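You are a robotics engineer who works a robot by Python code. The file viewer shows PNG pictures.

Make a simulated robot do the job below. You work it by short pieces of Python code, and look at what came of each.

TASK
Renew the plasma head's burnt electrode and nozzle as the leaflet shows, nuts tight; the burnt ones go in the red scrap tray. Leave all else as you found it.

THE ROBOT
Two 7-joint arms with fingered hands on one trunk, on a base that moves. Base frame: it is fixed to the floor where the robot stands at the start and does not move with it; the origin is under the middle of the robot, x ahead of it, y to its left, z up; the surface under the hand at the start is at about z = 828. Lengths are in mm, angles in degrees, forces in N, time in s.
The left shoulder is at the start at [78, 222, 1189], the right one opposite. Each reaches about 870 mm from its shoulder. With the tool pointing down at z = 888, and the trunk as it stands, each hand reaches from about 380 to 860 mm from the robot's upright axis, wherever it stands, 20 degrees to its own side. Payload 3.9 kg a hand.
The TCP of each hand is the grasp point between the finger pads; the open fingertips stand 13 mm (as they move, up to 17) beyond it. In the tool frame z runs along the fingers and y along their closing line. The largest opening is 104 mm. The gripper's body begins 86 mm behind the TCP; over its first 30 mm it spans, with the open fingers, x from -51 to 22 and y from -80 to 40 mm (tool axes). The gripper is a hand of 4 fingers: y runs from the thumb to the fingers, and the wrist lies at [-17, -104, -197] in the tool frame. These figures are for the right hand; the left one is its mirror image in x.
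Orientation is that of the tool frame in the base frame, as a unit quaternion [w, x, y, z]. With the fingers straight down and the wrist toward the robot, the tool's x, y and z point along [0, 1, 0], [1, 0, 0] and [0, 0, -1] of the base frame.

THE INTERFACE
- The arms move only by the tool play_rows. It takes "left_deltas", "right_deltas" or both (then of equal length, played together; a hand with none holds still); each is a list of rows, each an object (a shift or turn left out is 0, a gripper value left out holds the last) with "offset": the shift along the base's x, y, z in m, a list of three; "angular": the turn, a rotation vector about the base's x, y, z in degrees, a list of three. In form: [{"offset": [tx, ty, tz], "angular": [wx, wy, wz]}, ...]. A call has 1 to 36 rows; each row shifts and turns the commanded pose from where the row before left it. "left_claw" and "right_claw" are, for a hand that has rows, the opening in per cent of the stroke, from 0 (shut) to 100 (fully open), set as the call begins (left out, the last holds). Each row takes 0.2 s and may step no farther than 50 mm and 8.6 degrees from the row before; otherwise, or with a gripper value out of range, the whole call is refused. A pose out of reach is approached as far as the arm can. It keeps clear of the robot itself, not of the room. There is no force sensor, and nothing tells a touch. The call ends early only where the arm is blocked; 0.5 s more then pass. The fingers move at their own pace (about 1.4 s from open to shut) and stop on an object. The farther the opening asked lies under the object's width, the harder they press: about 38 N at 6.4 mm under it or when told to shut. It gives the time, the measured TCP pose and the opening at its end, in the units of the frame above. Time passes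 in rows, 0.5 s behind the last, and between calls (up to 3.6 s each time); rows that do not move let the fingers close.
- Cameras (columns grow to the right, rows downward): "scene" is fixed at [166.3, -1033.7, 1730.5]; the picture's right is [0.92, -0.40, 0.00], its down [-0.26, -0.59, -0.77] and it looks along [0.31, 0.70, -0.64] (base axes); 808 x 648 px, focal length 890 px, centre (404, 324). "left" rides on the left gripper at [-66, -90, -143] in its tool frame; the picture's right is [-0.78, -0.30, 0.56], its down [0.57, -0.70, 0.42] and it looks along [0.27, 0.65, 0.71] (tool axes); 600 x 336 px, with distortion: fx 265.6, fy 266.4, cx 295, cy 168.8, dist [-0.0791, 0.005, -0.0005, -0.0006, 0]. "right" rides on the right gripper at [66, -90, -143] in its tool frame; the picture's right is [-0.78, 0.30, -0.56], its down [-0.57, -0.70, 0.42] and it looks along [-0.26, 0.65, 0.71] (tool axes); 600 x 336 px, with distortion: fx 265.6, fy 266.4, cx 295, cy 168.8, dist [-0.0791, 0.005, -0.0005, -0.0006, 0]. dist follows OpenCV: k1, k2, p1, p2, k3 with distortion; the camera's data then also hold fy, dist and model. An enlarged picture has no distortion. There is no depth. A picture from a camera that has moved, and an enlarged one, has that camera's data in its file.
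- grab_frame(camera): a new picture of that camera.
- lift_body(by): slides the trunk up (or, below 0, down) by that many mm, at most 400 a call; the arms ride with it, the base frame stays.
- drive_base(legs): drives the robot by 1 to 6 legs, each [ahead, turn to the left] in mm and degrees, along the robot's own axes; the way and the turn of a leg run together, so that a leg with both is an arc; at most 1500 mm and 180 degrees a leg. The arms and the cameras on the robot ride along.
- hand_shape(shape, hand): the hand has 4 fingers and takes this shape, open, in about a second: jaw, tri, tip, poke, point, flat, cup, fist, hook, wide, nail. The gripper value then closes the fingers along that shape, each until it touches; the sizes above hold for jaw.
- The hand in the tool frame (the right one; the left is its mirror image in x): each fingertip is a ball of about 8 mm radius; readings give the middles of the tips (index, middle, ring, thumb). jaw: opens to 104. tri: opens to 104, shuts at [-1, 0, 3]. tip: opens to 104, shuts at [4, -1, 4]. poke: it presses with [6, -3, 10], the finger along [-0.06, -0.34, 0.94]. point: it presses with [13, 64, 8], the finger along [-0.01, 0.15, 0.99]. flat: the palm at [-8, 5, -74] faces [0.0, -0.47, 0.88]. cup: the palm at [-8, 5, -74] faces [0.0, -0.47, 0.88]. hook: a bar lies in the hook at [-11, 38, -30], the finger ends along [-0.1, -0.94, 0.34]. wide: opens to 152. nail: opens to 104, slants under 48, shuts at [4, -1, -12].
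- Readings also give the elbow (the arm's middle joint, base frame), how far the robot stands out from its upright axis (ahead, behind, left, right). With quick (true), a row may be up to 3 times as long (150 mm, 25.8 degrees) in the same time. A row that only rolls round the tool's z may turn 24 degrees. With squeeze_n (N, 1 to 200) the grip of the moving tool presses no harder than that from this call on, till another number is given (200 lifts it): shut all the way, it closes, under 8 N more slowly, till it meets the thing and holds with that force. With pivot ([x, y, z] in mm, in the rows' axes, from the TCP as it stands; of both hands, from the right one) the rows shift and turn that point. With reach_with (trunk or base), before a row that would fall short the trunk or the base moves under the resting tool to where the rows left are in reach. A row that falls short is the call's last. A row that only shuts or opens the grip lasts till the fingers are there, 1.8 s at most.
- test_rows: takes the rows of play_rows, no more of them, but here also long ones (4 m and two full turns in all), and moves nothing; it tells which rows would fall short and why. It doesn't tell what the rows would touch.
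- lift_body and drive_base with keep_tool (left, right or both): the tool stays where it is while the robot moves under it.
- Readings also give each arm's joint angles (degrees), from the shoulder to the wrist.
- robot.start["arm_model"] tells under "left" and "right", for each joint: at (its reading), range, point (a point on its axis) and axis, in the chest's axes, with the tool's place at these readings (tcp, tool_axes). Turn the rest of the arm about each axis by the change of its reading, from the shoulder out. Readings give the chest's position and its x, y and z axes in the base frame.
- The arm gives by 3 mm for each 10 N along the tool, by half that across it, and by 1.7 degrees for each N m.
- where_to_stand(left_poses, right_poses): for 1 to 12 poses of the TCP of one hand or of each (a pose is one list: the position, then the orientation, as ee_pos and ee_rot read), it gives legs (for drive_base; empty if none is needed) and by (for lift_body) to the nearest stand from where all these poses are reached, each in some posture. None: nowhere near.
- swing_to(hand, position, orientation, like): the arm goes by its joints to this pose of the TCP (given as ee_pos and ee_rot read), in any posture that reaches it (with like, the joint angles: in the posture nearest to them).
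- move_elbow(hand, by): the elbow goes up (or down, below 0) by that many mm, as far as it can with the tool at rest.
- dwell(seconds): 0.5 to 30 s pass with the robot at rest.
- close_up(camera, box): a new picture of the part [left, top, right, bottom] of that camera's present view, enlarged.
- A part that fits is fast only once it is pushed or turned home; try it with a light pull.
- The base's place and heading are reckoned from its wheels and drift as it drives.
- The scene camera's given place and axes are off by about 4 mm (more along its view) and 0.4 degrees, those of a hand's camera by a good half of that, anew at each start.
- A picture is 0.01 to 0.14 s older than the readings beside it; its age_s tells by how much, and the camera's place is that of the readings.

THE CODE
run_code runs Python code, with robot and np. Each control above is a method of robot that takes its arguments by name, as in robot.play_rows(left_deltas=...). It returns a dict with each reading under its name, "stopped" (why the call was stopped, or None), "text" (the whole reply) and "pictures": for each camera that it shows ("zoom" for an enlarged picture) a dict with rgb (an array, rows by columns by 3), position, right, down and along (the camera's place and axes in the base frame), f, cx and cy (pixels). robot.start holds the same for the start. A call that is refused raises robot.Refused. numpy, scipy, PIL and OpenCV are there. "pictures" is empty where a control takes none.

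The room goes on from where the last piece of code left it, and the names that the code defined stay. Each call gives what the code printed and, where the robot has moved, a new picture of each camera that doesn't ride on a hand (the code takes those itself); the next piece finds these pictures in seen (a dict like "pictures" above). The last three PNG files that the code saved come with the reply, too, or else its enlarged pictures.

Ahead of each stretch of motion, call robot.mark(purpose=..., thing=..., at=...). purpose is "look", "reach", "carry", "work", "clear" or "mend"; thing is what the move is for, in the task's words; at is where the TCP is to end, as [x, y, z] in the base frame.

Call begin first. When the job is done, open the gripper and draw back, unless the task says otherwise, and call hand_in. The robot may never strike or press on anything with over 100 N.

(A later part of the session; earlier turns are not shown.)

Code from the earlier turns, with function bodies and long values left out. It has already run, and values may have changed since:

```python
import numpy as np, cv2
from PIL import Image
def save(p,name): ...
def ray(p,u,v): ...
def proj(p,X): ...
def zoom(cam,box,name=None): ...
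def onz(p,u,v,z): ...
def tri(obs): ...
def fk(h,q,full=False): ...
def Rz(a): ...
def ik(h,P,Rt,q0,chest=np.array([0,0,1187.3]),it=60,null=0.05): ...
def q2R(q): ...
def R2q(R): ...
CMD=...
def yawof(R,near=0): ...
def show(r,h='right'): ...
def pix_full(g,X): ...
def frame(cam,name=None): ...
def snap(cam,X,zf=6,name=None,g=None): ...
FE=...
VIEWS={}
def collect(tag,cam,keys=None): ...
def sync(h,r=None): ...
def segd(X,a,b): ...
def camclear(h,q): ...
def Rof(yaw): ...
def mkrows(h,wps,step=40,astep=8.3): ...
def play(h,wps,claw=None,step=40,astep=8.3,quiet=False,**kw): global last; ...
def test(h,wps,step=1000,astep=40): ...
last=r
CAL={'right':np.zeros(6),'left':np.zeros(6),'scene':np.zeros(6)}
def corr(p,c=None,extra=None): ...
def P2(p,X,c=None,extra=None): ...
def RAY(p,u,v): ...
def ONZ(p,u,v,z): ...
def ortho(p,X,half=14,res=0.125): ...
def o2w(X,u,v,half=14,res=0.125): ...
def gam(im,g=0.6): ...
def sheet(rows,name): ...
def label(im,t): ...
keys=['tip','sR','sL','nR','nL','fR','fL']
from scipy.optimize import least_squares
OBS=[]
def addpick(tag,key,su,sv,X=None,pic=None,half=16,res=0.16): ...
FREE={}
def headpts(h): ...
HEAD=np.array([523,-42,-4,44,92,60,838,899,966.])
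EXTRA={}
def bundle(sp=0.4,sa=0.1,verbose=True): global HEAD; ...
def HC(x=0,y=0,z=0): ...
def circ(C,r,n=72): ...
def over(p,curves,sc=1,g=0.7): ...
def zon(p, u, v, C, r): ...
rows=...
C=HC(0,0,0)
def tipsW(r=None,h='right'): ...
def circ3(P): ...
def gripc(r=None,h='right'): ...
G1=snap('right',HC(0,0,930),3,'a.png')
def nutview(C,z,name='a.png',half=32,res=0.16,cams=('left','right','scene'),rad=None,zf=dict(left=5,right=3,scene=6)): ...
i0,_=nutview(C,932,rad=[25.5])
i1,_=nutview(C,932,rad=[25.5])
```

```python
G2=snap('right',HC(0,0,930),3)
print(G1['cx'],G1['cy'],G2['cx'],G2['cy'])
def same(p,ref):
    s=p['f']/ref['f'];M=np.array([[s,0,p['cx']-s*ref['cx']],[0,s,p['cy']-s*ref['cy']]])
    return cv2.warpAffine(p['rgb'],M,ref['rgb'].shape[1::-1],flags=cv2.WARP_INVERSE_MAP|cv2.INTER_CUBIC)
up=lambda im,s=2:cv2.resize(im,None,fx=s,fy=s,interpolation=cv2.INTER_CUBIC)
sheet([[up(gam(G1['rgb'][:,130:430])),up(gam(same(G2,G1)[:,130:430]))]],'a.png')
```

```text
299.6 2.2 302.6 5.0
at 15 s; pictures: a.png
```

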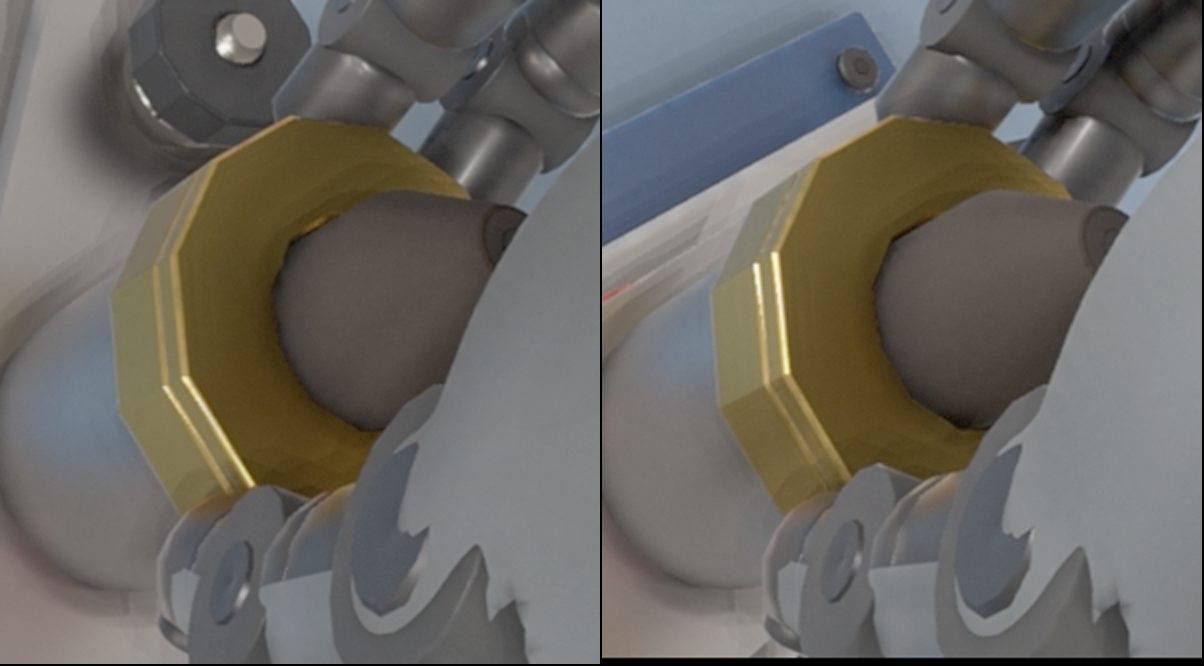

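```python
r=play('right',[([C[0],C[1],930.5],10)])
gripc()
G3=snap('right',HC(0,0,930),3)
i1,_=nutview(C,932,rad=[25.5]); 
Sx=snap('scene',HC(0,0,925),6); Lx=snap('left',HC(0,0,925),5)
cv=[circ(HC(0,0,932),25.5),circ(HC(0,0,917.5),25.5)]
sheet([[up(gam(G1['rgb'][:,130:430])),up(gam(same(G3,G1)[:,130:430]))]],'a.png')
Image.fromarray(over(Sx,cv,1)).save('b.png');Image.fromarray(over(Lx,cv,1.5)).save('c.png')
```

```text
right t 22.1 pos [524.6, -39.4, 931.2] err [0.8 1.2 0.7] yaw 10.1 cmd 10.0 tilt [ 0.03 -0.32] w 34.9 stop None
   tips [[9.7, 27.0, 4.5], [-10.7, 27.3, 3.9], [-30.3, -4.3, -64.8], [-0.5, -30.1, 2.8]] q [116.0, 49.9, -118.9, 109.3, -112.8, 41.7, -92.9]
   elbow [327.8, -312.5, 1349.6] out [591.0, 235.0, 405.0, 387.0]
grip centre tool [-0.9 -0.6] R-8 21.5 world [524.2 -40.4] z [926.6 927.3 928.4]
at 22 s; pictures: scene, a.png, b.png, c.png
```

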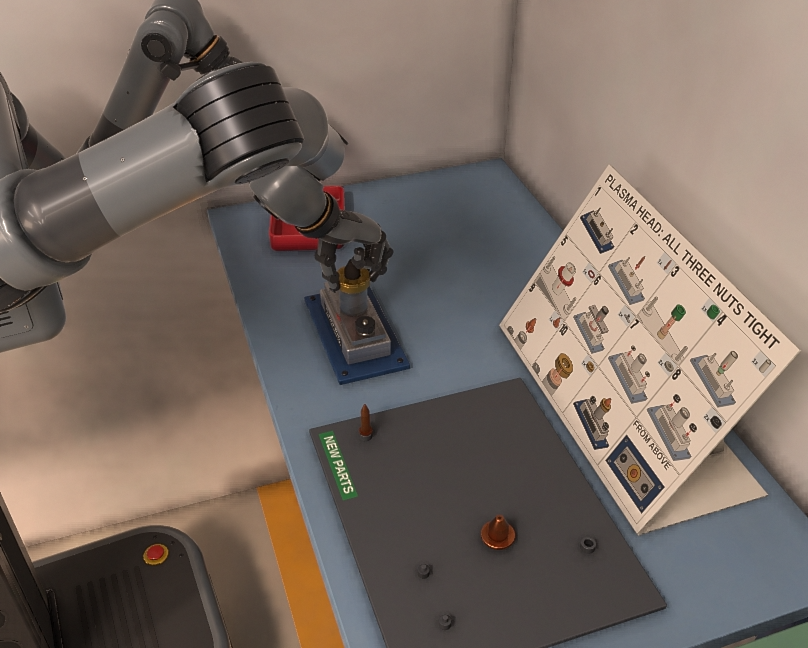

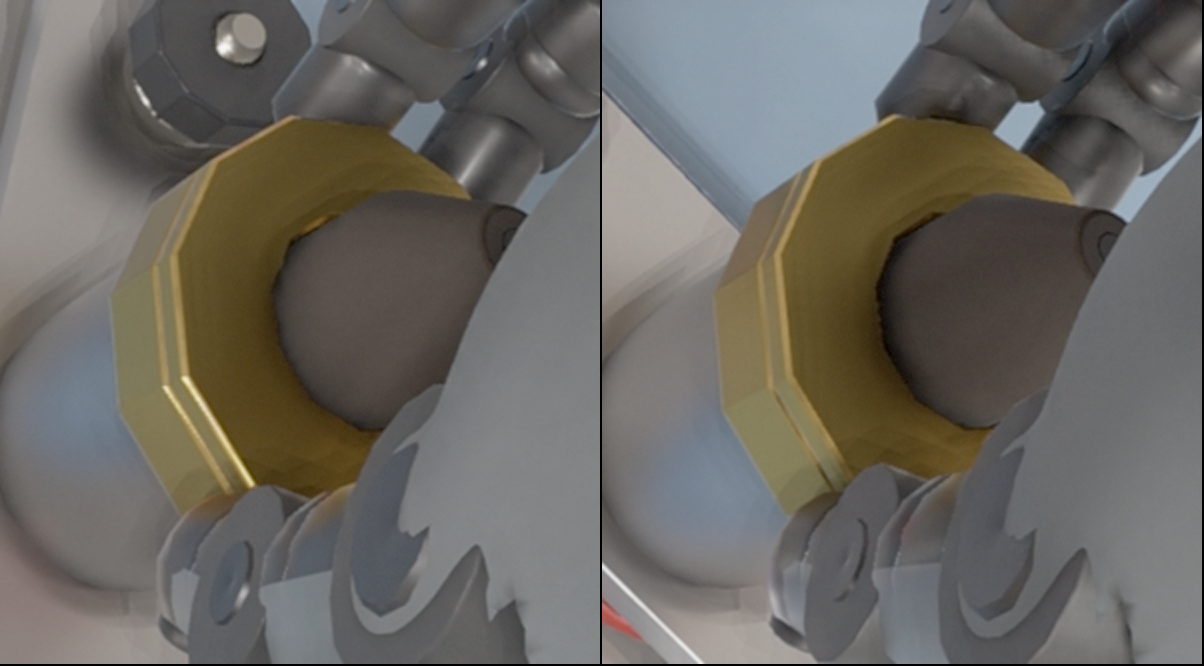

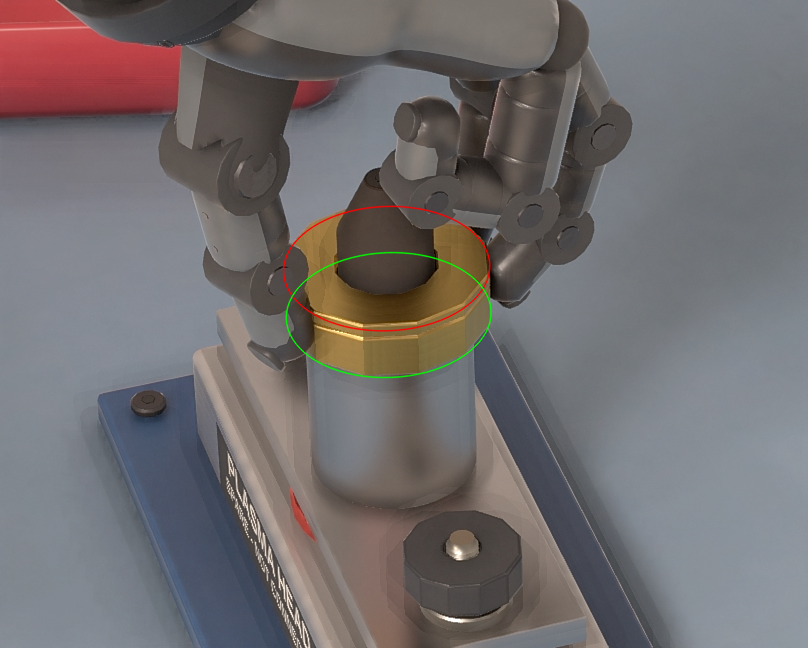

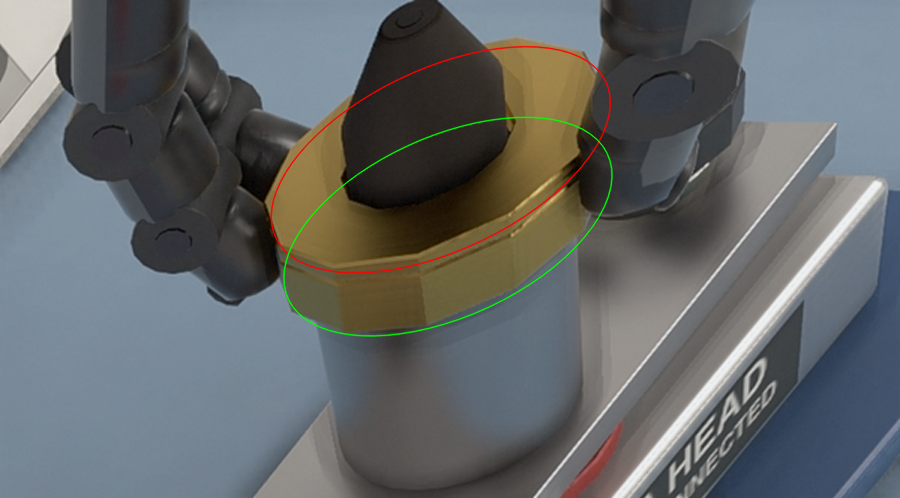

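```python
def goldz(p):
    # lower edge of the brass nut on the side facing the camera
    o=corr(p)[0]; a0=np.arctan2(o[1]-C[1],o[0]-C[0]); zs=np.arange(908,945,0.1); out=[]
    for da in np.radians(np.arange(-15,15,2.)):
        W=np.c_[np.full(len(zs),C[0]+25*np.cos(a0+da)),np.full(len(zs),C[1]+25*np.sin(a0+da)),zs]
        uv=(P2(p,W)-0.5).astype(np.float32); c=cv2.remap(p['rgb'],uv[:,0:1],uv[:,1:2],cv2.INTER_LINEAR)[:,0].astype(float)
        y=(c[:,0]-c[:,2])/(c.sum(1)+1); i=np.argmax(y>0.2); out.append(zs[i])
    return np.round(np.mean(out),2),np.round(np.std(out),2)
print('start',goldz(VIEWS['S3']['tip']),'now',goldz(Sx),goldz(Lx))
r=play('right',[([C[0],C[1],933.5],None)])
gripc()
Sx=snap('scene',HC(0,0,925),6); Lx=snap('left',HC(0,0,925),5);print(goldz(Sx),goldz(Lx)); save(Sx,'a.png')
```

```text
start (np.float64(916.81), np.float64(0.18)) now (np.float64(918.01), np.float64(0.22)) (np.float64(918.97), np.float64(0.44))
right t 22.6 pos [524.7, -39.6, 931.6] err [ 0.9  1.  -1.9] yaw 10.1 cmd 10.0 tilt [-0.22 -0.26] w 34.8 stop None
   tips [[9.7, 27.0, 4.5], [-10.7, 27.3, 3.9], [-30.3, -4.3, -64.8], [-0.5, -30.1, 2.8]] q [116.1, 50.2, -118.9, 109.4, -112.6, 41.8, -93.1]
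   elbow [325.0, -315.2, 1353.6] out [591.0, 235.0, 405.0, 388.0]
grip centre tool [-0.9 -0.6] R-8 21.5 world [524.3 -40.6] z [926.9 927.6 928.9]
(np.float64(918.04), np.float64(0.2)) (np.float64(919.84), np.float64(0.4))
at 23 s; pictures: scene, a.png
```

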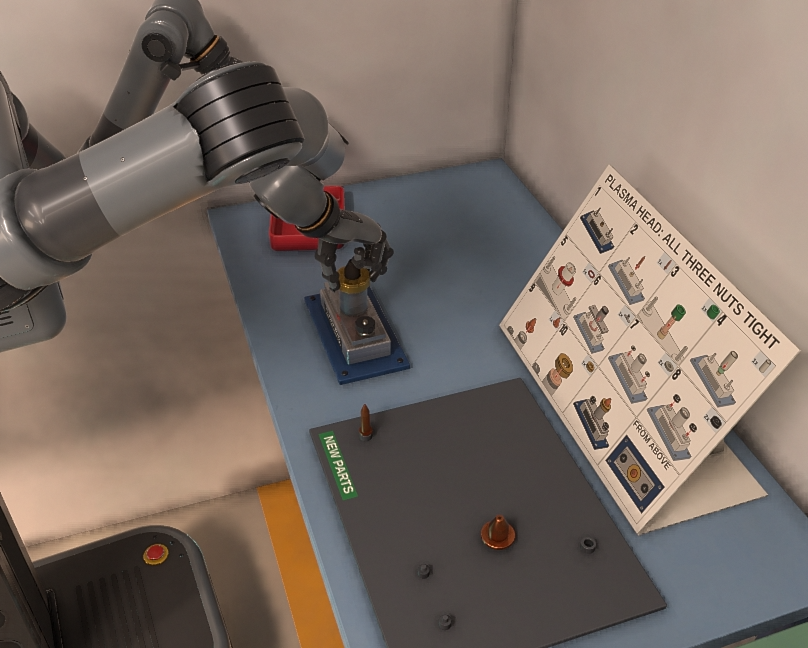

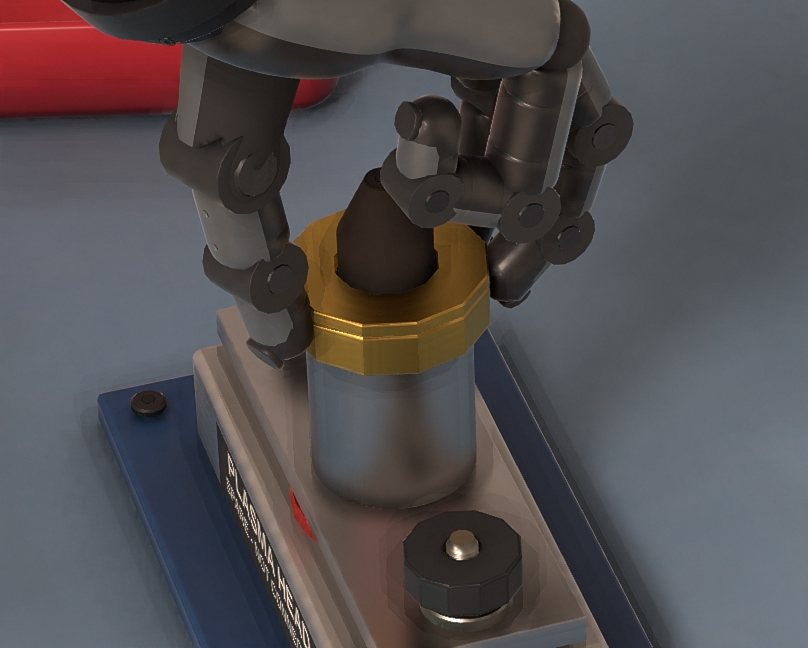

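```python
robot.mark(purpose='work',thing='brass cap nut',at=[523.8,-40.6,932])
def gold_stroke(zc,pull=2.5):
    play('right',[(None,None),([C[0],C[1],zc],CMD['right']['yaw']-8),(None,-290,40,22.5)],claw=65,quiet=True)
    r=play('right',[(None,None),([C[0],C[1],zc+pull],-282),(None,10,40,15)],claw=0)
    gripc(); p=snap('scene',HC(0,0,925),6); print('nut bottom',goldz(p)); return p
p=gold_stroke(929.5); save(p,'a.png')
```

```text
right t 33.7 pos [524.1, -40.0, 932.8] err [0.3 0.6 0.8] yaw 10.3 cmd 10.0 tilt [ 0.28 -0.38] w 34.2 stop None
   tips [[8.8, 28.1, 4.0], [-10.5, 27.8, 4.3], [-30.5, -4.9, -64.1], [-0.8, -30.6, 2.7]] q [115.3, 50.7, -117.8, 109.8, -113.4, 42.6, -93.3]
   elbow [325.1, -318.7, 1348.7] out [591.0, 235.0, 405.0, 392.0]
grip centre tool [-0.4 -0.5] R-8 22.1 world [523.7 -40.5] z [928.8 928.7 930. ]
nut bottom (np.float64(919.21), np.float64(0.2))
at 34 s; pictures: scene, a.png
```

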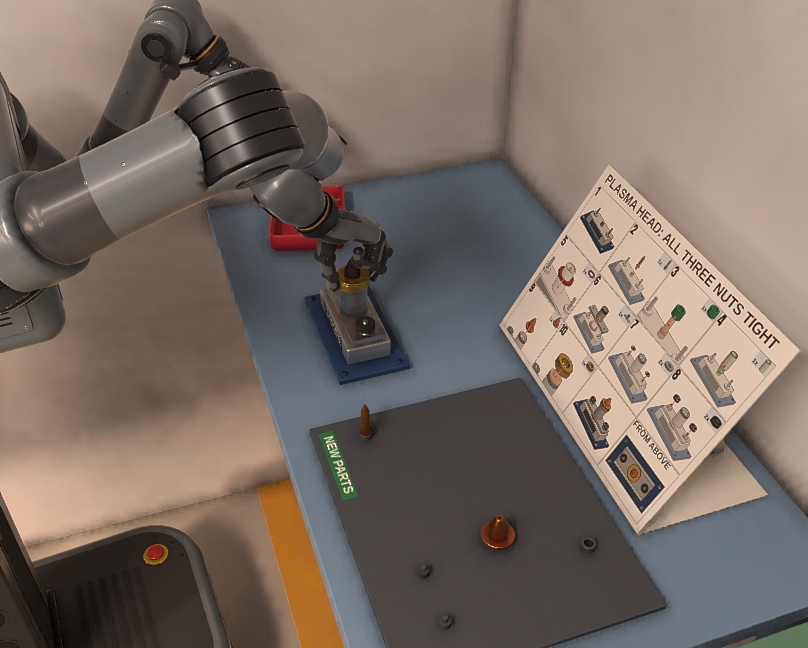

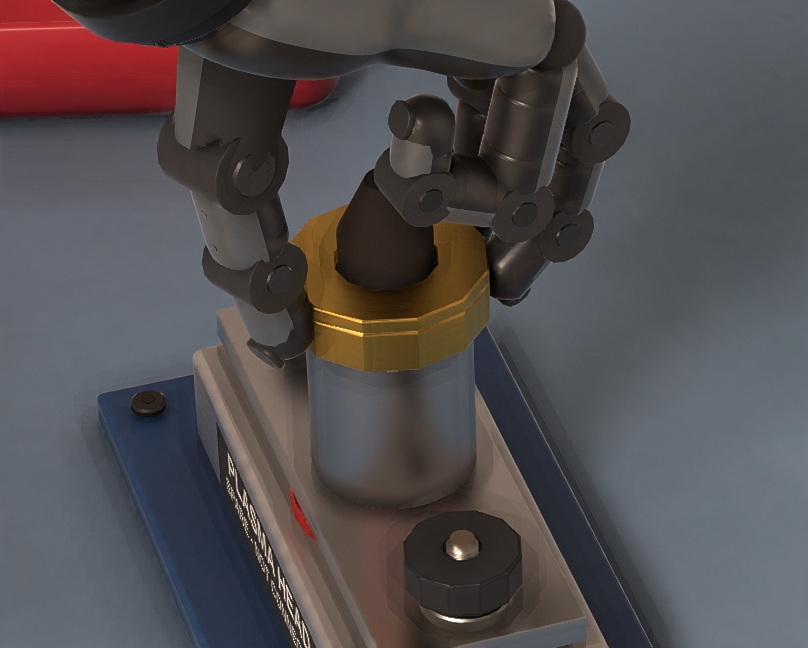

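```python
zb=919.2;nst=2
for i in range(2):
    p=gold_stroke(zb+10.3,pull=4.5); nst+=1; z=goldz(p)[0]; d=z-zb; zb=z
    if abs(d-1.25)>0.5: break
print(nst,zb); save(p,'a.png')
```

```text
right t 43.9 pos [524.1, -39.2, 935.5] err [0.3 1.4 1.5] yaw 10.2 cmd 10.0 tilt [ 0.12 -0.4 ] w 34.1 stop None
   tips [[8.9, 26.3, 4.3], [-11.0, 27.8, 4.3], [-30.5, -4.9, -62.0], [0.6, -30.7, 3.6]] q [114.4, 52.1, -116.1, 110.0, -112.9, 43.7, -95.0]
   elbow [325.0, -324.5, 1345.6] out [591.0, 235.0, 406.0, 398.0]
grip centre tool [-3.2 -1. ] R-8 21.9 world [523.6 -42.5] z [931.2 931.3 931.9]
nut bottom (np.float64(920.47), np.float64(0.27))
right t 54.6 pos [523.1, -39.9, 935.9] err [-0.7  0.7  0.6] yaw 10.0 cmd 10.0 tilt [-0.06 -0.25] w 34.6 stop None
   tips [[8.7, 28.7, 3.6], [-10.6, 29.1, 3.7], [-29.4, -5.0, -63.0], [0.3, -30.3, 3.1]] q [113.5, 52.6, -115.1, 110.3, -113.3, 44.6, -95.2]
   elbow [324.3, -325.4, 1344.9] out [590.0, 235.0, 406.0, 402.0]
grip centre tool [-1.5  0.1] R-8 22.4 world [523.4 -41.4] z [932.2 932.2 932.9]
nut bottom (np.float64(923.31), np.float64(0.34))
4 923.31
at 55 s; pictures: scene, a.png
```

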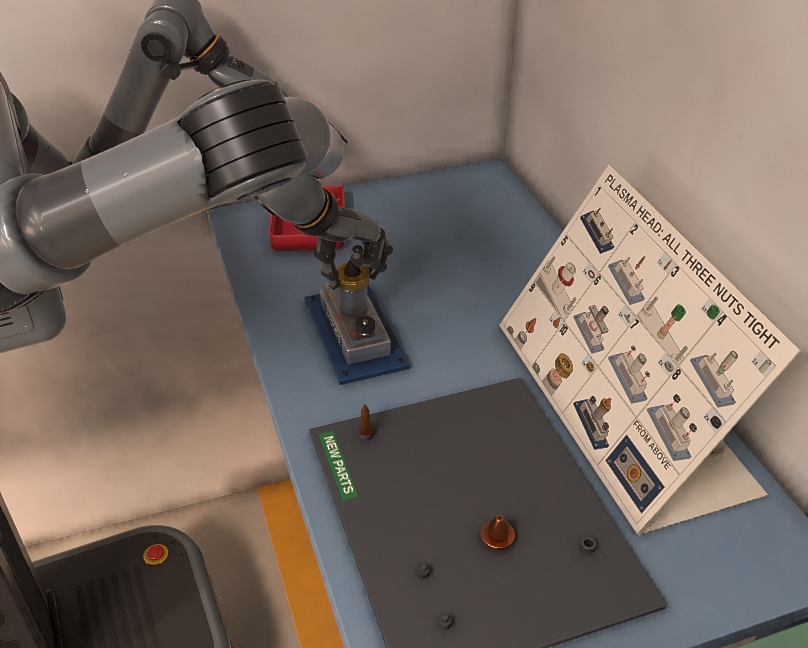

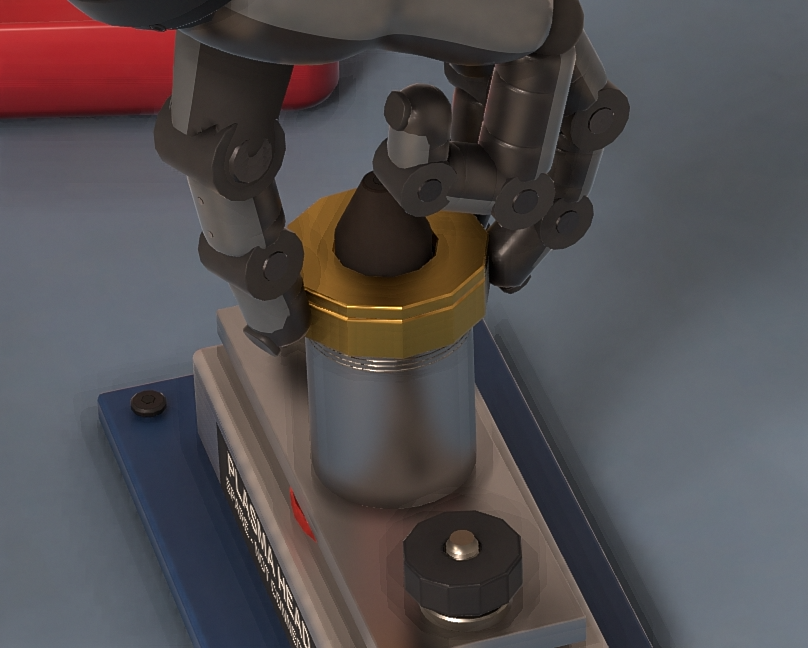

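```python
GOLD=np.array([560,-385.])
robot.mark(purpose='carry',thing='brass cap nut',at=[560,-385,840])
r=play('right',[([C[0],C[1],946],None,5),([C[0],C[1],990],None,15)])
gripc()
snap('scene',HC(0,0,945),5,'a.png')
g=frame('right','b.png')
FE['matB']=np.array([706,-228,828.])
pr=snap('right',FE['matB'],6); ps=snap('scene',FE['matB'],6)
sheet([[gam(ortho(p,FE['matB'],24,0.12)) for p in (pr,ps) if p is not None]],'c.png')
```

```text
right t 56.9 pos [524.5, -39.1, 991.2] err [0.7 1.5 1.2] yaw 9.8 cmd 10.0 tilt [ 0.01 -0.16] w 34.7 stop None
   tips [[8.7, 28.7, 3.6], [-10.9, 27.8, 4.2], [-29.1, -3.8, -64.9], [0.3, -30.3, 3.1]] q [118.2, 57.6, -112.9, 111.0, -103.8, 47.0, -104.1]
   elbow [303.5, -345.3, 1360.5] out [592.0, 235.0, 406.0, 418.0]
grip centre tool [ 0.2 -0.2] R-8 22.1 world [524.3 -38.9] z [987.6 987.  988.1]
at 57 s; pictures: scene, a.png, b.png, c.png
```

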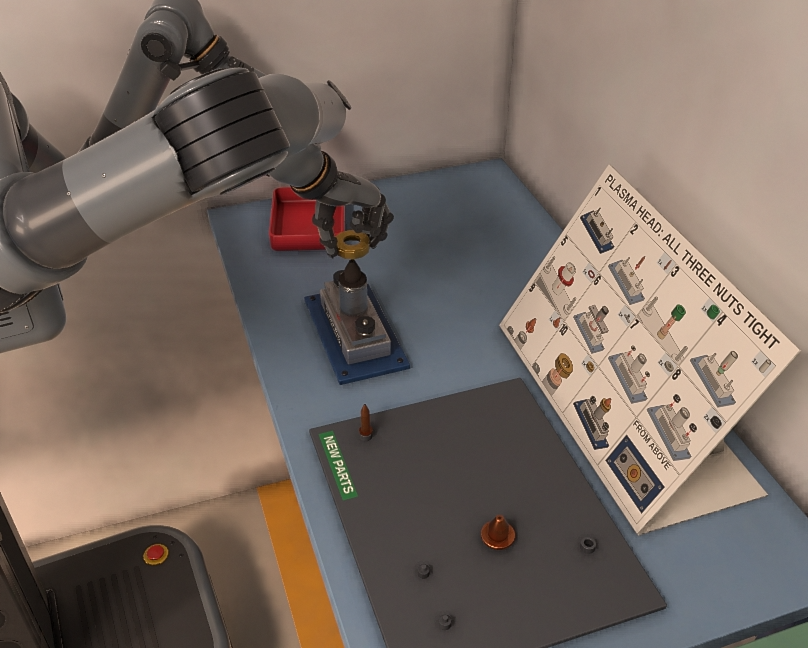

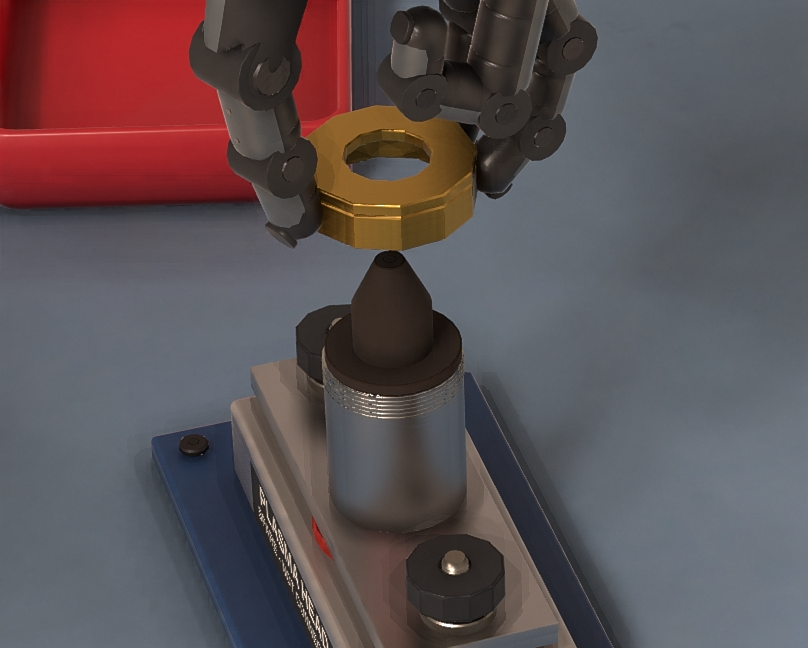

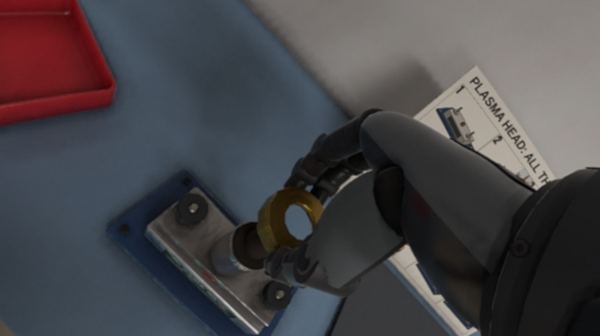

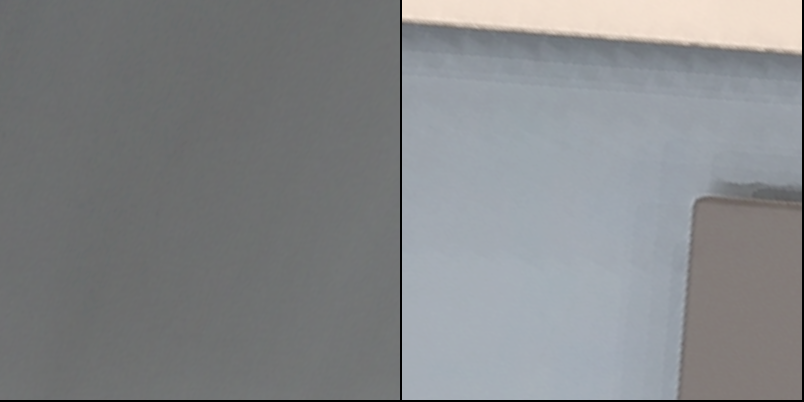

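```python
FE['matB']=np.array([706,-245,828.]); FE['matA']=np.array([390,-217,828.])
VIEWS['S4']={'full':frame('scene')}
for k in ('matA','matB'): VIEWS['S4'][k]=snap('scene',FE[k],6)
FE['el']=ONZ(VIEWS['S4']['full'],365,405,885); FE['noz']=ONZ(VIEWS['S4']['full'],500,518,864); print(FE['el'],FE['noz'])
for k in ('el','noz'): VIEWS['S4'][k]=snap('scene',FE[k],6)
rows=[]
for k in ('matA','matB','el','noz'):
    row=[]
    for t in ['R0','R1','R2','R3','S4']:
        p=VIEWS[t].get(k,VIEWS[t]['full']); row.append(label(gam(ortho(p,FE[k],20,0.2)),t+k))
    rows.append(row)
sheet(rows,'a.png')
```

```text
[ 456.96565038 -253.35722836  885.        ] [ 541.88622204 -474.16944896  864.        ]
at 57 s; pictures: a.png
```

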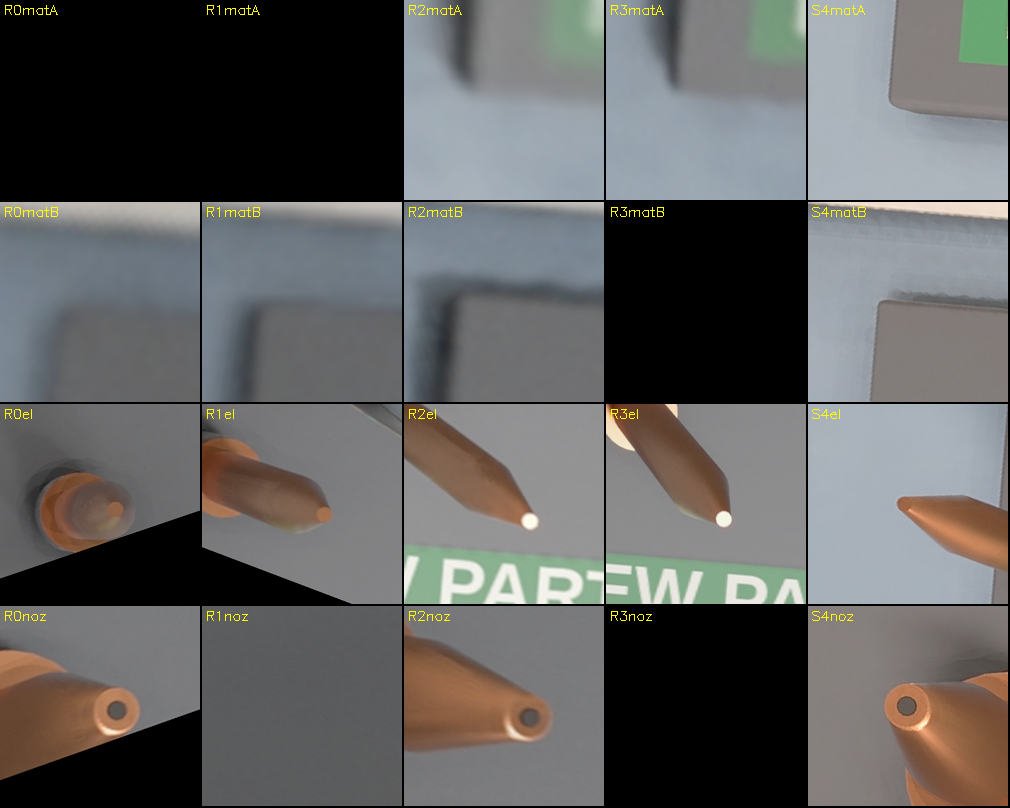

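```python
for t,k,a,b in [('R0','el',115,509),('R1','el',323,514),('R2','el',530,521),('R3','el',724,519),('S4','el',905,504),('R0','noz',117,710),('R2','noz',529,717),('S4','noz',906,706)]:
    addpick(t,k,a,b,half=20,res=0.2)
def TRI(obs):
    A=np.zeros((3,3));b=np.zeros(3);rs=[RAY(p,*uv) for p,uv in obs]
    for o,d in rs: M=np.eye(3)-np.outer(d,d);A+=M;b+=M@o
    X=np.linalg.solve(A,b); return X.round(1),np.round([np.linalg.norm(np.cross(d,X-o)) for o,d in rs],1)
def pk(t,k,a,b,half=20,res=0.2):
    p=VIEWS[t].get(k,VIEWS[t]['full']);n=int(round(2*half/res))+2; return p,P2(p,o2w(FE[k],a%n,b%n,half,res))[0]
mA=[pk('R2','matA',472,90),pk('R3','matA',680,92),pk('S4','matA',890,101)]
mB=[pk('R0','matB',58,308),pk('R1','matB',258,305),pk('R2','matB',458,295),pk('S4','matB',878,300)]
FREE['el']=FE['el'].copy();FREE['noz']=FE['noz'].copy()
bundle()
print(TRI(mA),TRI(mB))
```

```text
head [523.78 -40.53  -4.69  43.05  93.05  60.03 831.34 892.32 959.61] sd [0.31 0.31 0.11 0.11 0.25 0.17 2.09 2.   1.94]
right [-1.8  -1.26 -3.65 -0.07 -0.16  0.11] [1.08 0.85 1.37 0.09 0.08 0.09]
left [ 0.46  1.53  0.18 -0.03 -0.24  0.02] [1.24 1.21 1.41 0.12 0.1  0.11]
scene [ 0.29  1.21  0.52 -0.29  0.15 -0.12] [2.2  2.28 3.46 0.09 0.1  0.1 ]
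L0 [-0.09  0.01 -0.23  0.03  0.02  0.02]
L2 [ 0.05 -0.02  0.21 -0.02 -0.03 -0.01]
R0 [-0.29  0.04  0.01  0.02  0.09 -0.02]
R1 [ 0.35 -0.12 -0.22 -0.01 -0.08  0.01]
R2 [ 0.13 -0.06 -0.29 -0.03  0.01 -0.  ]
R3 [-0.01  0.33  0.69  0.06 -0.04  0.02]
R4 [-0.13 -0.16 -0.    0.    0.03 -0.01]
{'el': array([ 455.7, -255.9,  888.4]), 'noz': array([ 540.5, -475.7,  866.7])}
rms 0.11 [('R3', 'sR', np.float64(0.32)), ('R2', 'fR', np.float64(0.21)), ('R2', 'sR', np.float64(0.2)), ('R2', 'nR', np.float64(0.18))]
(array([ 390.3, -212.1,  826. ]), array([0.4, 0.5, 0.4])) (array([ 707.4, -237.1,  825.2]), array([0.7, 0.4, 0.7, 0.5]))
at 57 s; pictures: none, as the robot has not moved
```

```python
MAT=825.6
test('right',[([545,-150,985],5),([GOLD[0],GOLD[1],880],0),([GOLD[0],GOLD[1],838],0)])
robot.mark(purpose='carry',thing='brass cap nut',at=[560,-385,838])
r=play('right',[([535,-130,985],7),([556,-340,905],1),([GOLD[0],GOLD[1],865],0,25),([GOLD[0],GOLD[1],843],0,11)])
gripc()
p=snap('scene',[GOLD[0],GOLD[1],835],6)
Image.fromarray(over(p,[circ([*GOLD,MAT],25.5),circ([*GOLD,MAT+15],25.5)])).save('a.png')
collect('R5','right',['noz','el'])
save(VIEWS['R5']['full'],'b.png')
```

```text
3 every row is in reach
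right fingertips at the last pose, as now bent (base frame): [[589.0, -376.0, 835.0], [589.0, -396.0, 835.0], [557.0, -415.0, 903.0], [531.0, -385.0, 836.0]]
right t 60.2 pos [559.5, -384.6, 842.7] err [-0.5  0.4 -0.3] yaw 0.3 cmd 0.0 tilt [ 0.   -0.16] w 34.7 stop None
   tips [[8.7, 28.7, 3.6], [-10.9, 27.8, 4.2], [-29.1, -3.8, -64.9], [0.3, -30.3, 3.1]] q [87.6, 88.3, -121.2, 93.0, -96.6, 16.5, -148.3]
   elbow [209.1, -475.0, 1262.4] out [624.0, 235.0, 405.0, 546.0]
grip centre tool [ 0.2 -0.2] R-8 22.1 world [ 559.3 -384.4] z [839.1 838.5 839.6]
at 60 s; pictures: scene, a.png, b.png
```

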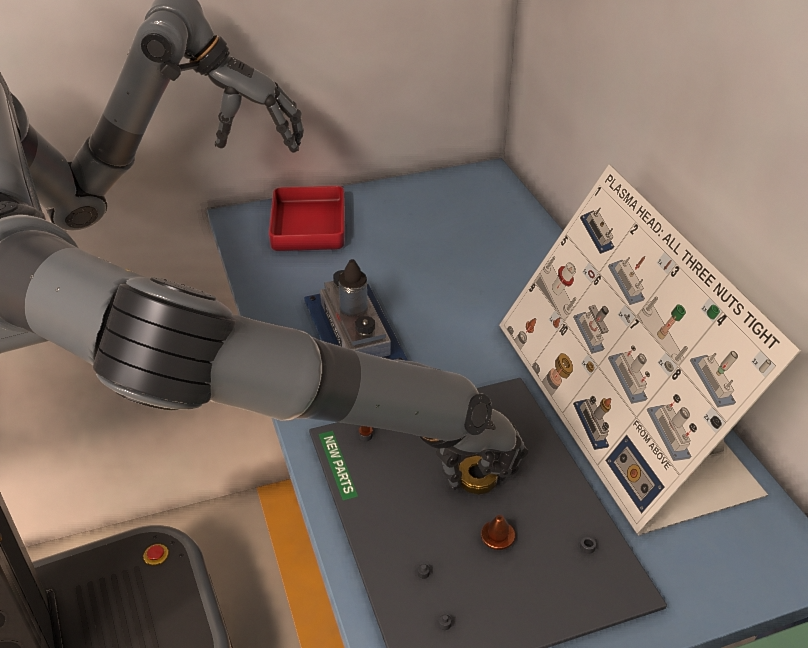

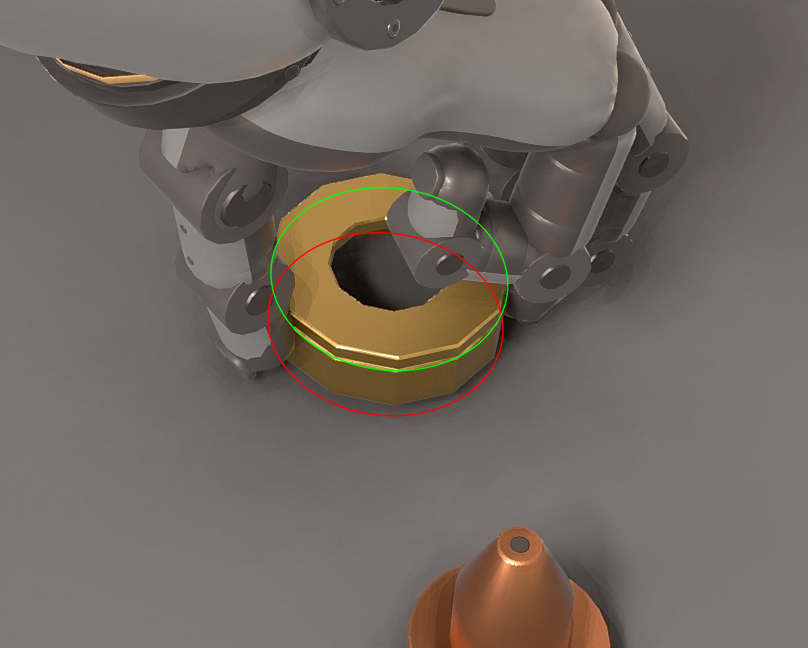

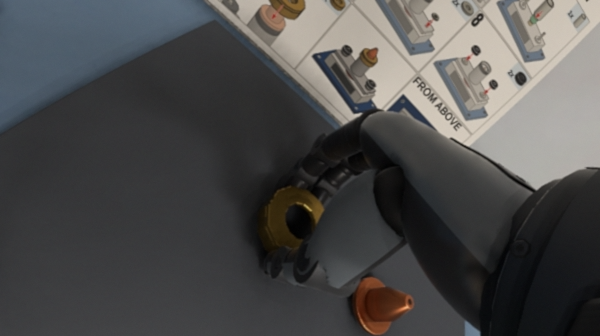

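```python
r=play('right',[([GOLD[0],GOLD[1],837.8],0,3)])
gripc(); GOLD_SET=dict(p=np.array(last['right_ee_pos']),cmd=CMD['right']['p'].copy())
robot.mark(purpose='clear',thing='brass cap nut',at=[540,-260,940])
r=play('right',[(None,None),([GOLD[0],GOLD[1],885],0,24),([540,-260,940],-25)],claw=62)
p=snap('scene',[GOLD[0],GOLD[1],835],6)
Image.fromarray(over(p,[circ([*GOLD,MAT],25.5),circ([*GOLD,MAT+15],25.5)])).save('a.png')
p=snap('scene',HC(0,0,925),6)
Image.fromarray(over(p,[circ(HC(0,0,929),20),circ(HC(0,0,943),12),circ(HC(0,0,926),21),circ(HC(0,0,929),12)],1.5)).save('b.png')
g=frame('scene')
for uv in [(274,188),(344,185),(344,230),(271,233)]: print(ONZ(g,*uv,855).round())
g4=VIEWS['R4']['full']
print([TRI([(g,a),(g4,b)]) for a,b in [((274,188),(263,29)),((344,185),(313,70)),((344,230),(284,117)),((271,233),(217,65))]])
test('left',[([515,-20,995],-25),([C[0],C[1],942],-25),([C[0],C[1],1000],-25),([535,240,950],0),([535,240,870],0)])
```

```text
right t 60.9 pos [559.4, -384.2, 841.3] err [-0.6  0.8  3.5] yaw 0.2 cmd 0.0 tilt [ 0.32 -0.16] w 34.5 stop None
   tips [[8.8, 26.8, 3.8], [-10.9, 27.8, 4.2], [-29.1, -3.8, -64.9], [0.3, -30.3, 3.1]] q [87.1, 87.8, -121.2, 92.5, -97.0, 15.8, -147.8]
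   elbow [208.3, -476.2, 1261.9] out [624.0, 235.0, 406.0, 544.0]
grip centre tool [-2.5 -0.7] R-8 21.7 world [ 558.7 -386.7] z [837.6 837.3 838. ]
right t 63.8 pos [538.5, -262.4, 941.8] err [-1.5 -2.4  1.8] yaw -24.9 cmd -25.0 tilt [0.1  0.06] w 65.6 stop None
   tips [[10.4, 40.3, 3.6], [-10.7, 40.1, 4.5], [-29.5, -7.5, -54.4], [-0.9, -40.3, 3.6]] q [103.0, 83.0, -112.1, 114.3, -117.9, 58.3, -91.7]
   elbow [230.0, -452.8, 1304.1] out [603.0, 235.0, 405.0, 532.0]
[522. 364. 855.]
[645. 322. 855.]
[592. 184. 855.]
[473. 225. 855.]
[(array([538.3, 423.3, 818.9]), array([1.3, 1.3])), (array([660.8, 368.5, 826.6]), array([1.1, 1.1])), (array([586.7, 180.3, 852.4]), array([6.3, 6.3])), (array([458.6, 162.9, 897.6]), array([0.7, 0.7]))]
5 every row is in reach
left fingertips at the last pose, as now bent (base frame): [[593.0, 228.0, 868.0], [595.0, 251.0, 866.0], [595.0, 275.0, 870.0], [475.0, 241.0, 870.0]]
at 64 s; pictures: scene, a.png, b.png
```

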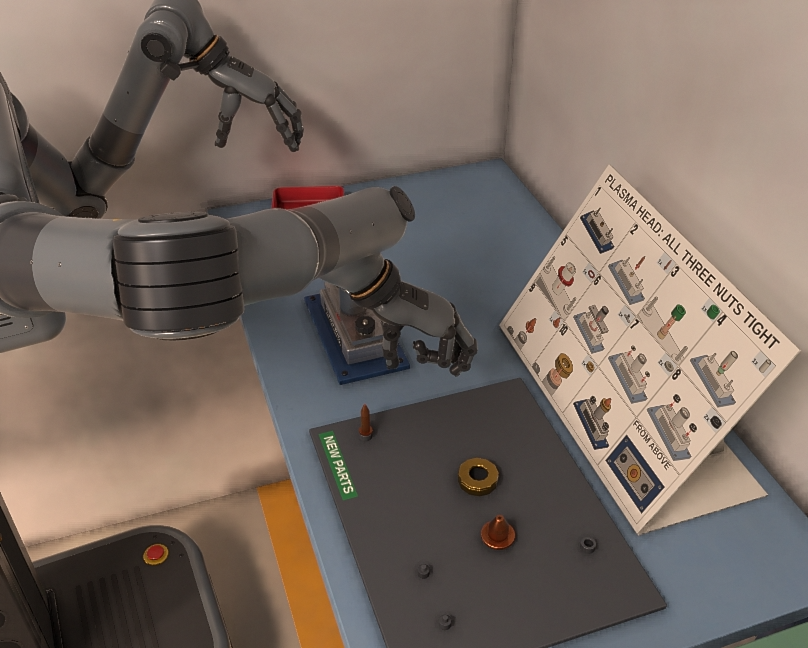

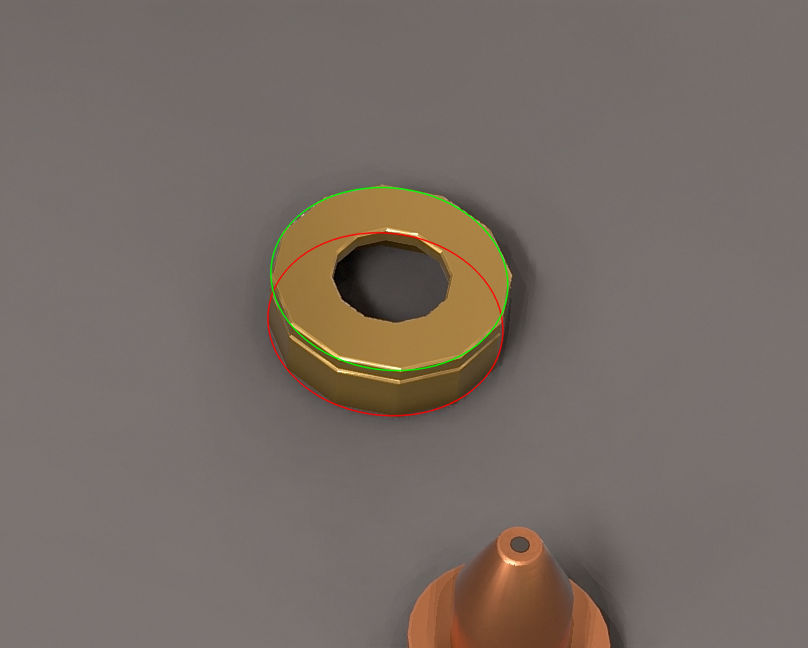

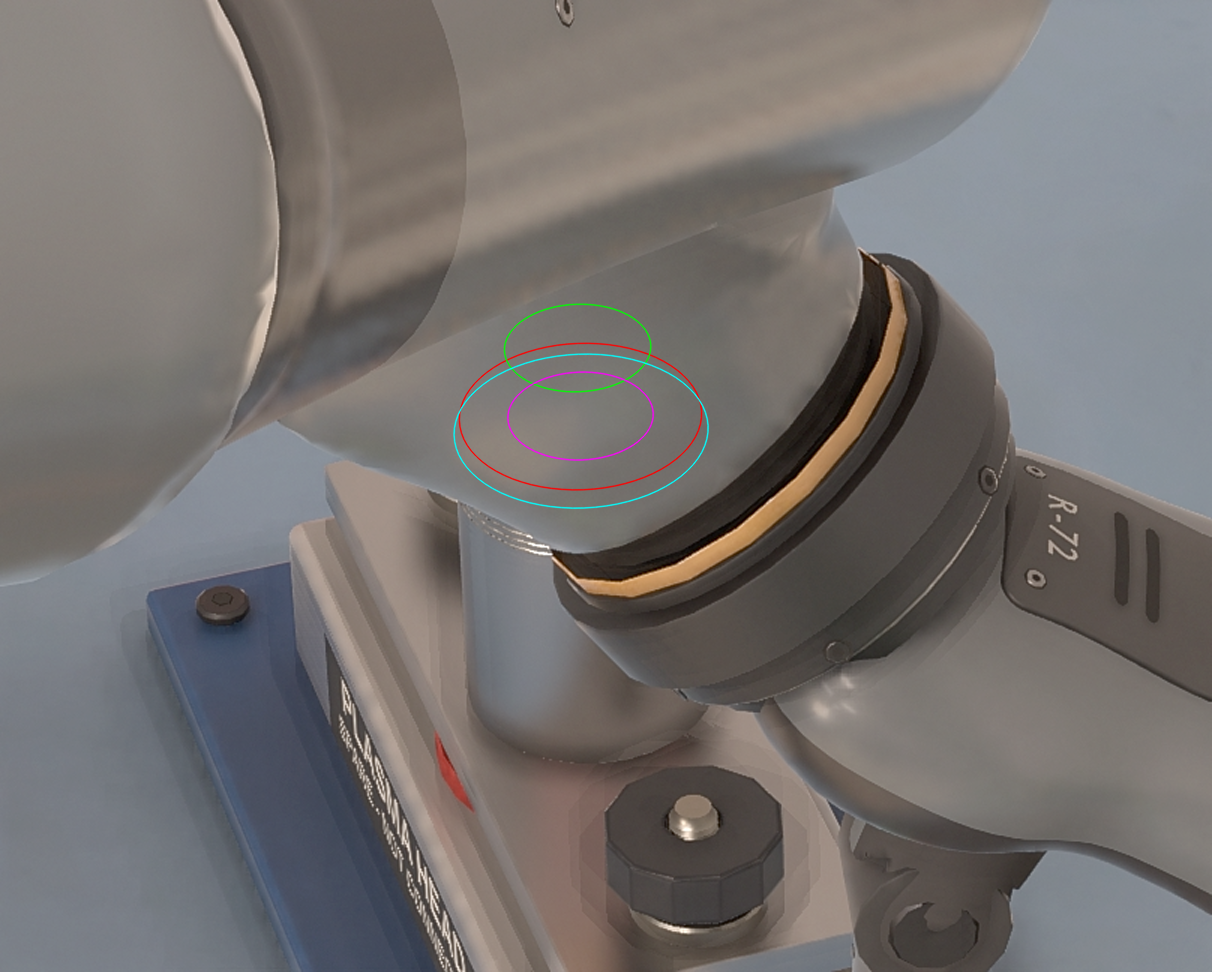

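```python
import inspect
ZPRIOR=833.75
def bundle(sp=0.4,sa=0.1,verbose=True):
    global HEAD
    tags=sorted({o[0] for o in OBS if o[2]['cam']!='scene'}); cams=['right','left','scene']; fk_=list(FREE)
    def unpack(x):
        return x[:9],{c:x[9+6*i:15+6*i] for i,c in enumerate(cams)},{t:x[27+6*i:33+6*i] for i,t in enumerate(tags)},{k:x[27+6*len(tags)+3*i:30+6*len(tags)+3*i] for i,k in enumerate(fk_)}
    def f(x):
        h,cal,ex,fr=unpack(x); pts=headpts(h); pts.update(fr); r=[]
        for t,k,p,uv in OBS:
            dist=np.linalg.norm(pts[k]-p['position'])
            r+=list((P2(p,pts[k],cal[p['cam']],ex.get(t,np.zeros(6)))[0]-uv)/p['f']*dist/0.2)
        for c in cams:
            s=np.array([2.5,2.5,2.5,.25,.25,.25]) if c!='scene' else np.array([4,4,8,.4,.4,.4])
            r+=list(cal[c]/s)
        for t in tags: r+=list(ex[t]/np.array([sp]*3+[sa]*3))
        r.append((h[6]-ZPRIOR)/0.2)
        return np.array(r)
    x0=np.r_[HEAD,np.concatenate([CAL[c] for c in cams]),np.concatenate([EXTRA.get(t,np.zeros(6)) for t in tags]),np.concatenate([FREE[k] for k in fk_]) if fk_ else []]
    s=least_squares(f,x0,loss='soft_l1',f_scale=2)
    HEAD,cal,ex,fr=unpack(s.x); CAL.update(cal); EXTRA.update(ex); FREE.update(fr)
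    if verbose:
        print('head',HEAD.round(2),{c:CAL[c].round(2).tolist() for c in cams},{k:v.round(1).tolist() for k,v in FREE.items()})
        rr=s.fun[:2*len(OBS)].reshape(-1,2)*0.2; n=np.linalg.norm(rr,axis=1); print('rms',np.sqrt((n**2).mean()).round(2),'max',n.max().round(2),'last extra',tags[-1],ex[tags[-1]].round(2))
    for t,V in VIEWS.items():
        if t in EXTRA:
            for p in V.values(): p['extra']=EXTRA[t]
    FE.update({k:v.copy() for k,v in headpts(HEAD).items()}); FE.update({k:v.copy() for k,v in FREE.items()})
bundle(); MAT=828.; C=HC()
print([ONZ(g4,*b,857).round() for b in [(263,29),(313,70),(284,117),(217,65)]],[ONZ(g,*uv,857).round() for uv in [(274,188),(344,185),(344,230),(271,233)]])
robot.mark(purpose='reach',thing='burnt nozzle',at=[523.8,-40.5,945])
r=robot.hand_shape(shape='tri',hand='left'); last=r
r=play('left',[([510,60,1010],-25),([C[0],C[1],990],-25,34)],claw=42)
collect('L3','left'); save(VIEWS['L3']['full'],'b.png')
def lm(t,name='a.png',keys=keys): sheet([[label(gam(ortho(VIEWS[t][k],FE[k],16,0.16)) if k in VIEWS[t] else np.zeros((200,200,3),np.uint8),t+k) for k in keys]],name)
lm('L3')
```

```text
head [523.78 -40.59  -4.69  43.    92.94  59.96 833.73 894.61 961.79] {'right': [-0.7, -2.1, -4.99, -0.07, -0.16, 0.11], 'left': [-0.47, 0.51, -1.06, -0.02, -0.25, 0.01], 'scene': [0.3, 0.04, 0.91, -0.27, 0.14, -0.13]} {'el': [455.8, -255.8, 890.7], 'noz': [540.4, -475.2, 869.0]}
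rms 0.11 max 0.32 last extra R4 [-0.08 -0.18  0.04  0.    0.02 -0.02]
[array([526., 361., 857.]), array([639., 324., 857.]), array([578., 172., 857.]), array([465., 213., 857.])] [array([522., 364., 857.]), array([645., 323., 857.]), array([592., 184., 857.]), array([473., 225., 857.])]
left t 67.1 pos [524.9, -38.8, 992.0] err [1.1 1.8 2. ] yaw -24.8 cmd -25.0 tilt [-0.13 -0.22] w 43.7 stop None
   tips [[-9.3, 28.8, 3.7], [11.7, 29.9, 4.1], [30.3, -7.2, -53.9], [0.3, -31.1, 3.3]] q [38.9, 14.7, -39.9, 116.2, 20.3, -98.4, 36.9]
   elbow [282.7, 250.0, 981.0] out [603.0, 235.0, 326.0, 531.0]
at 67 s; pictures: scene, b.png, a.png
```

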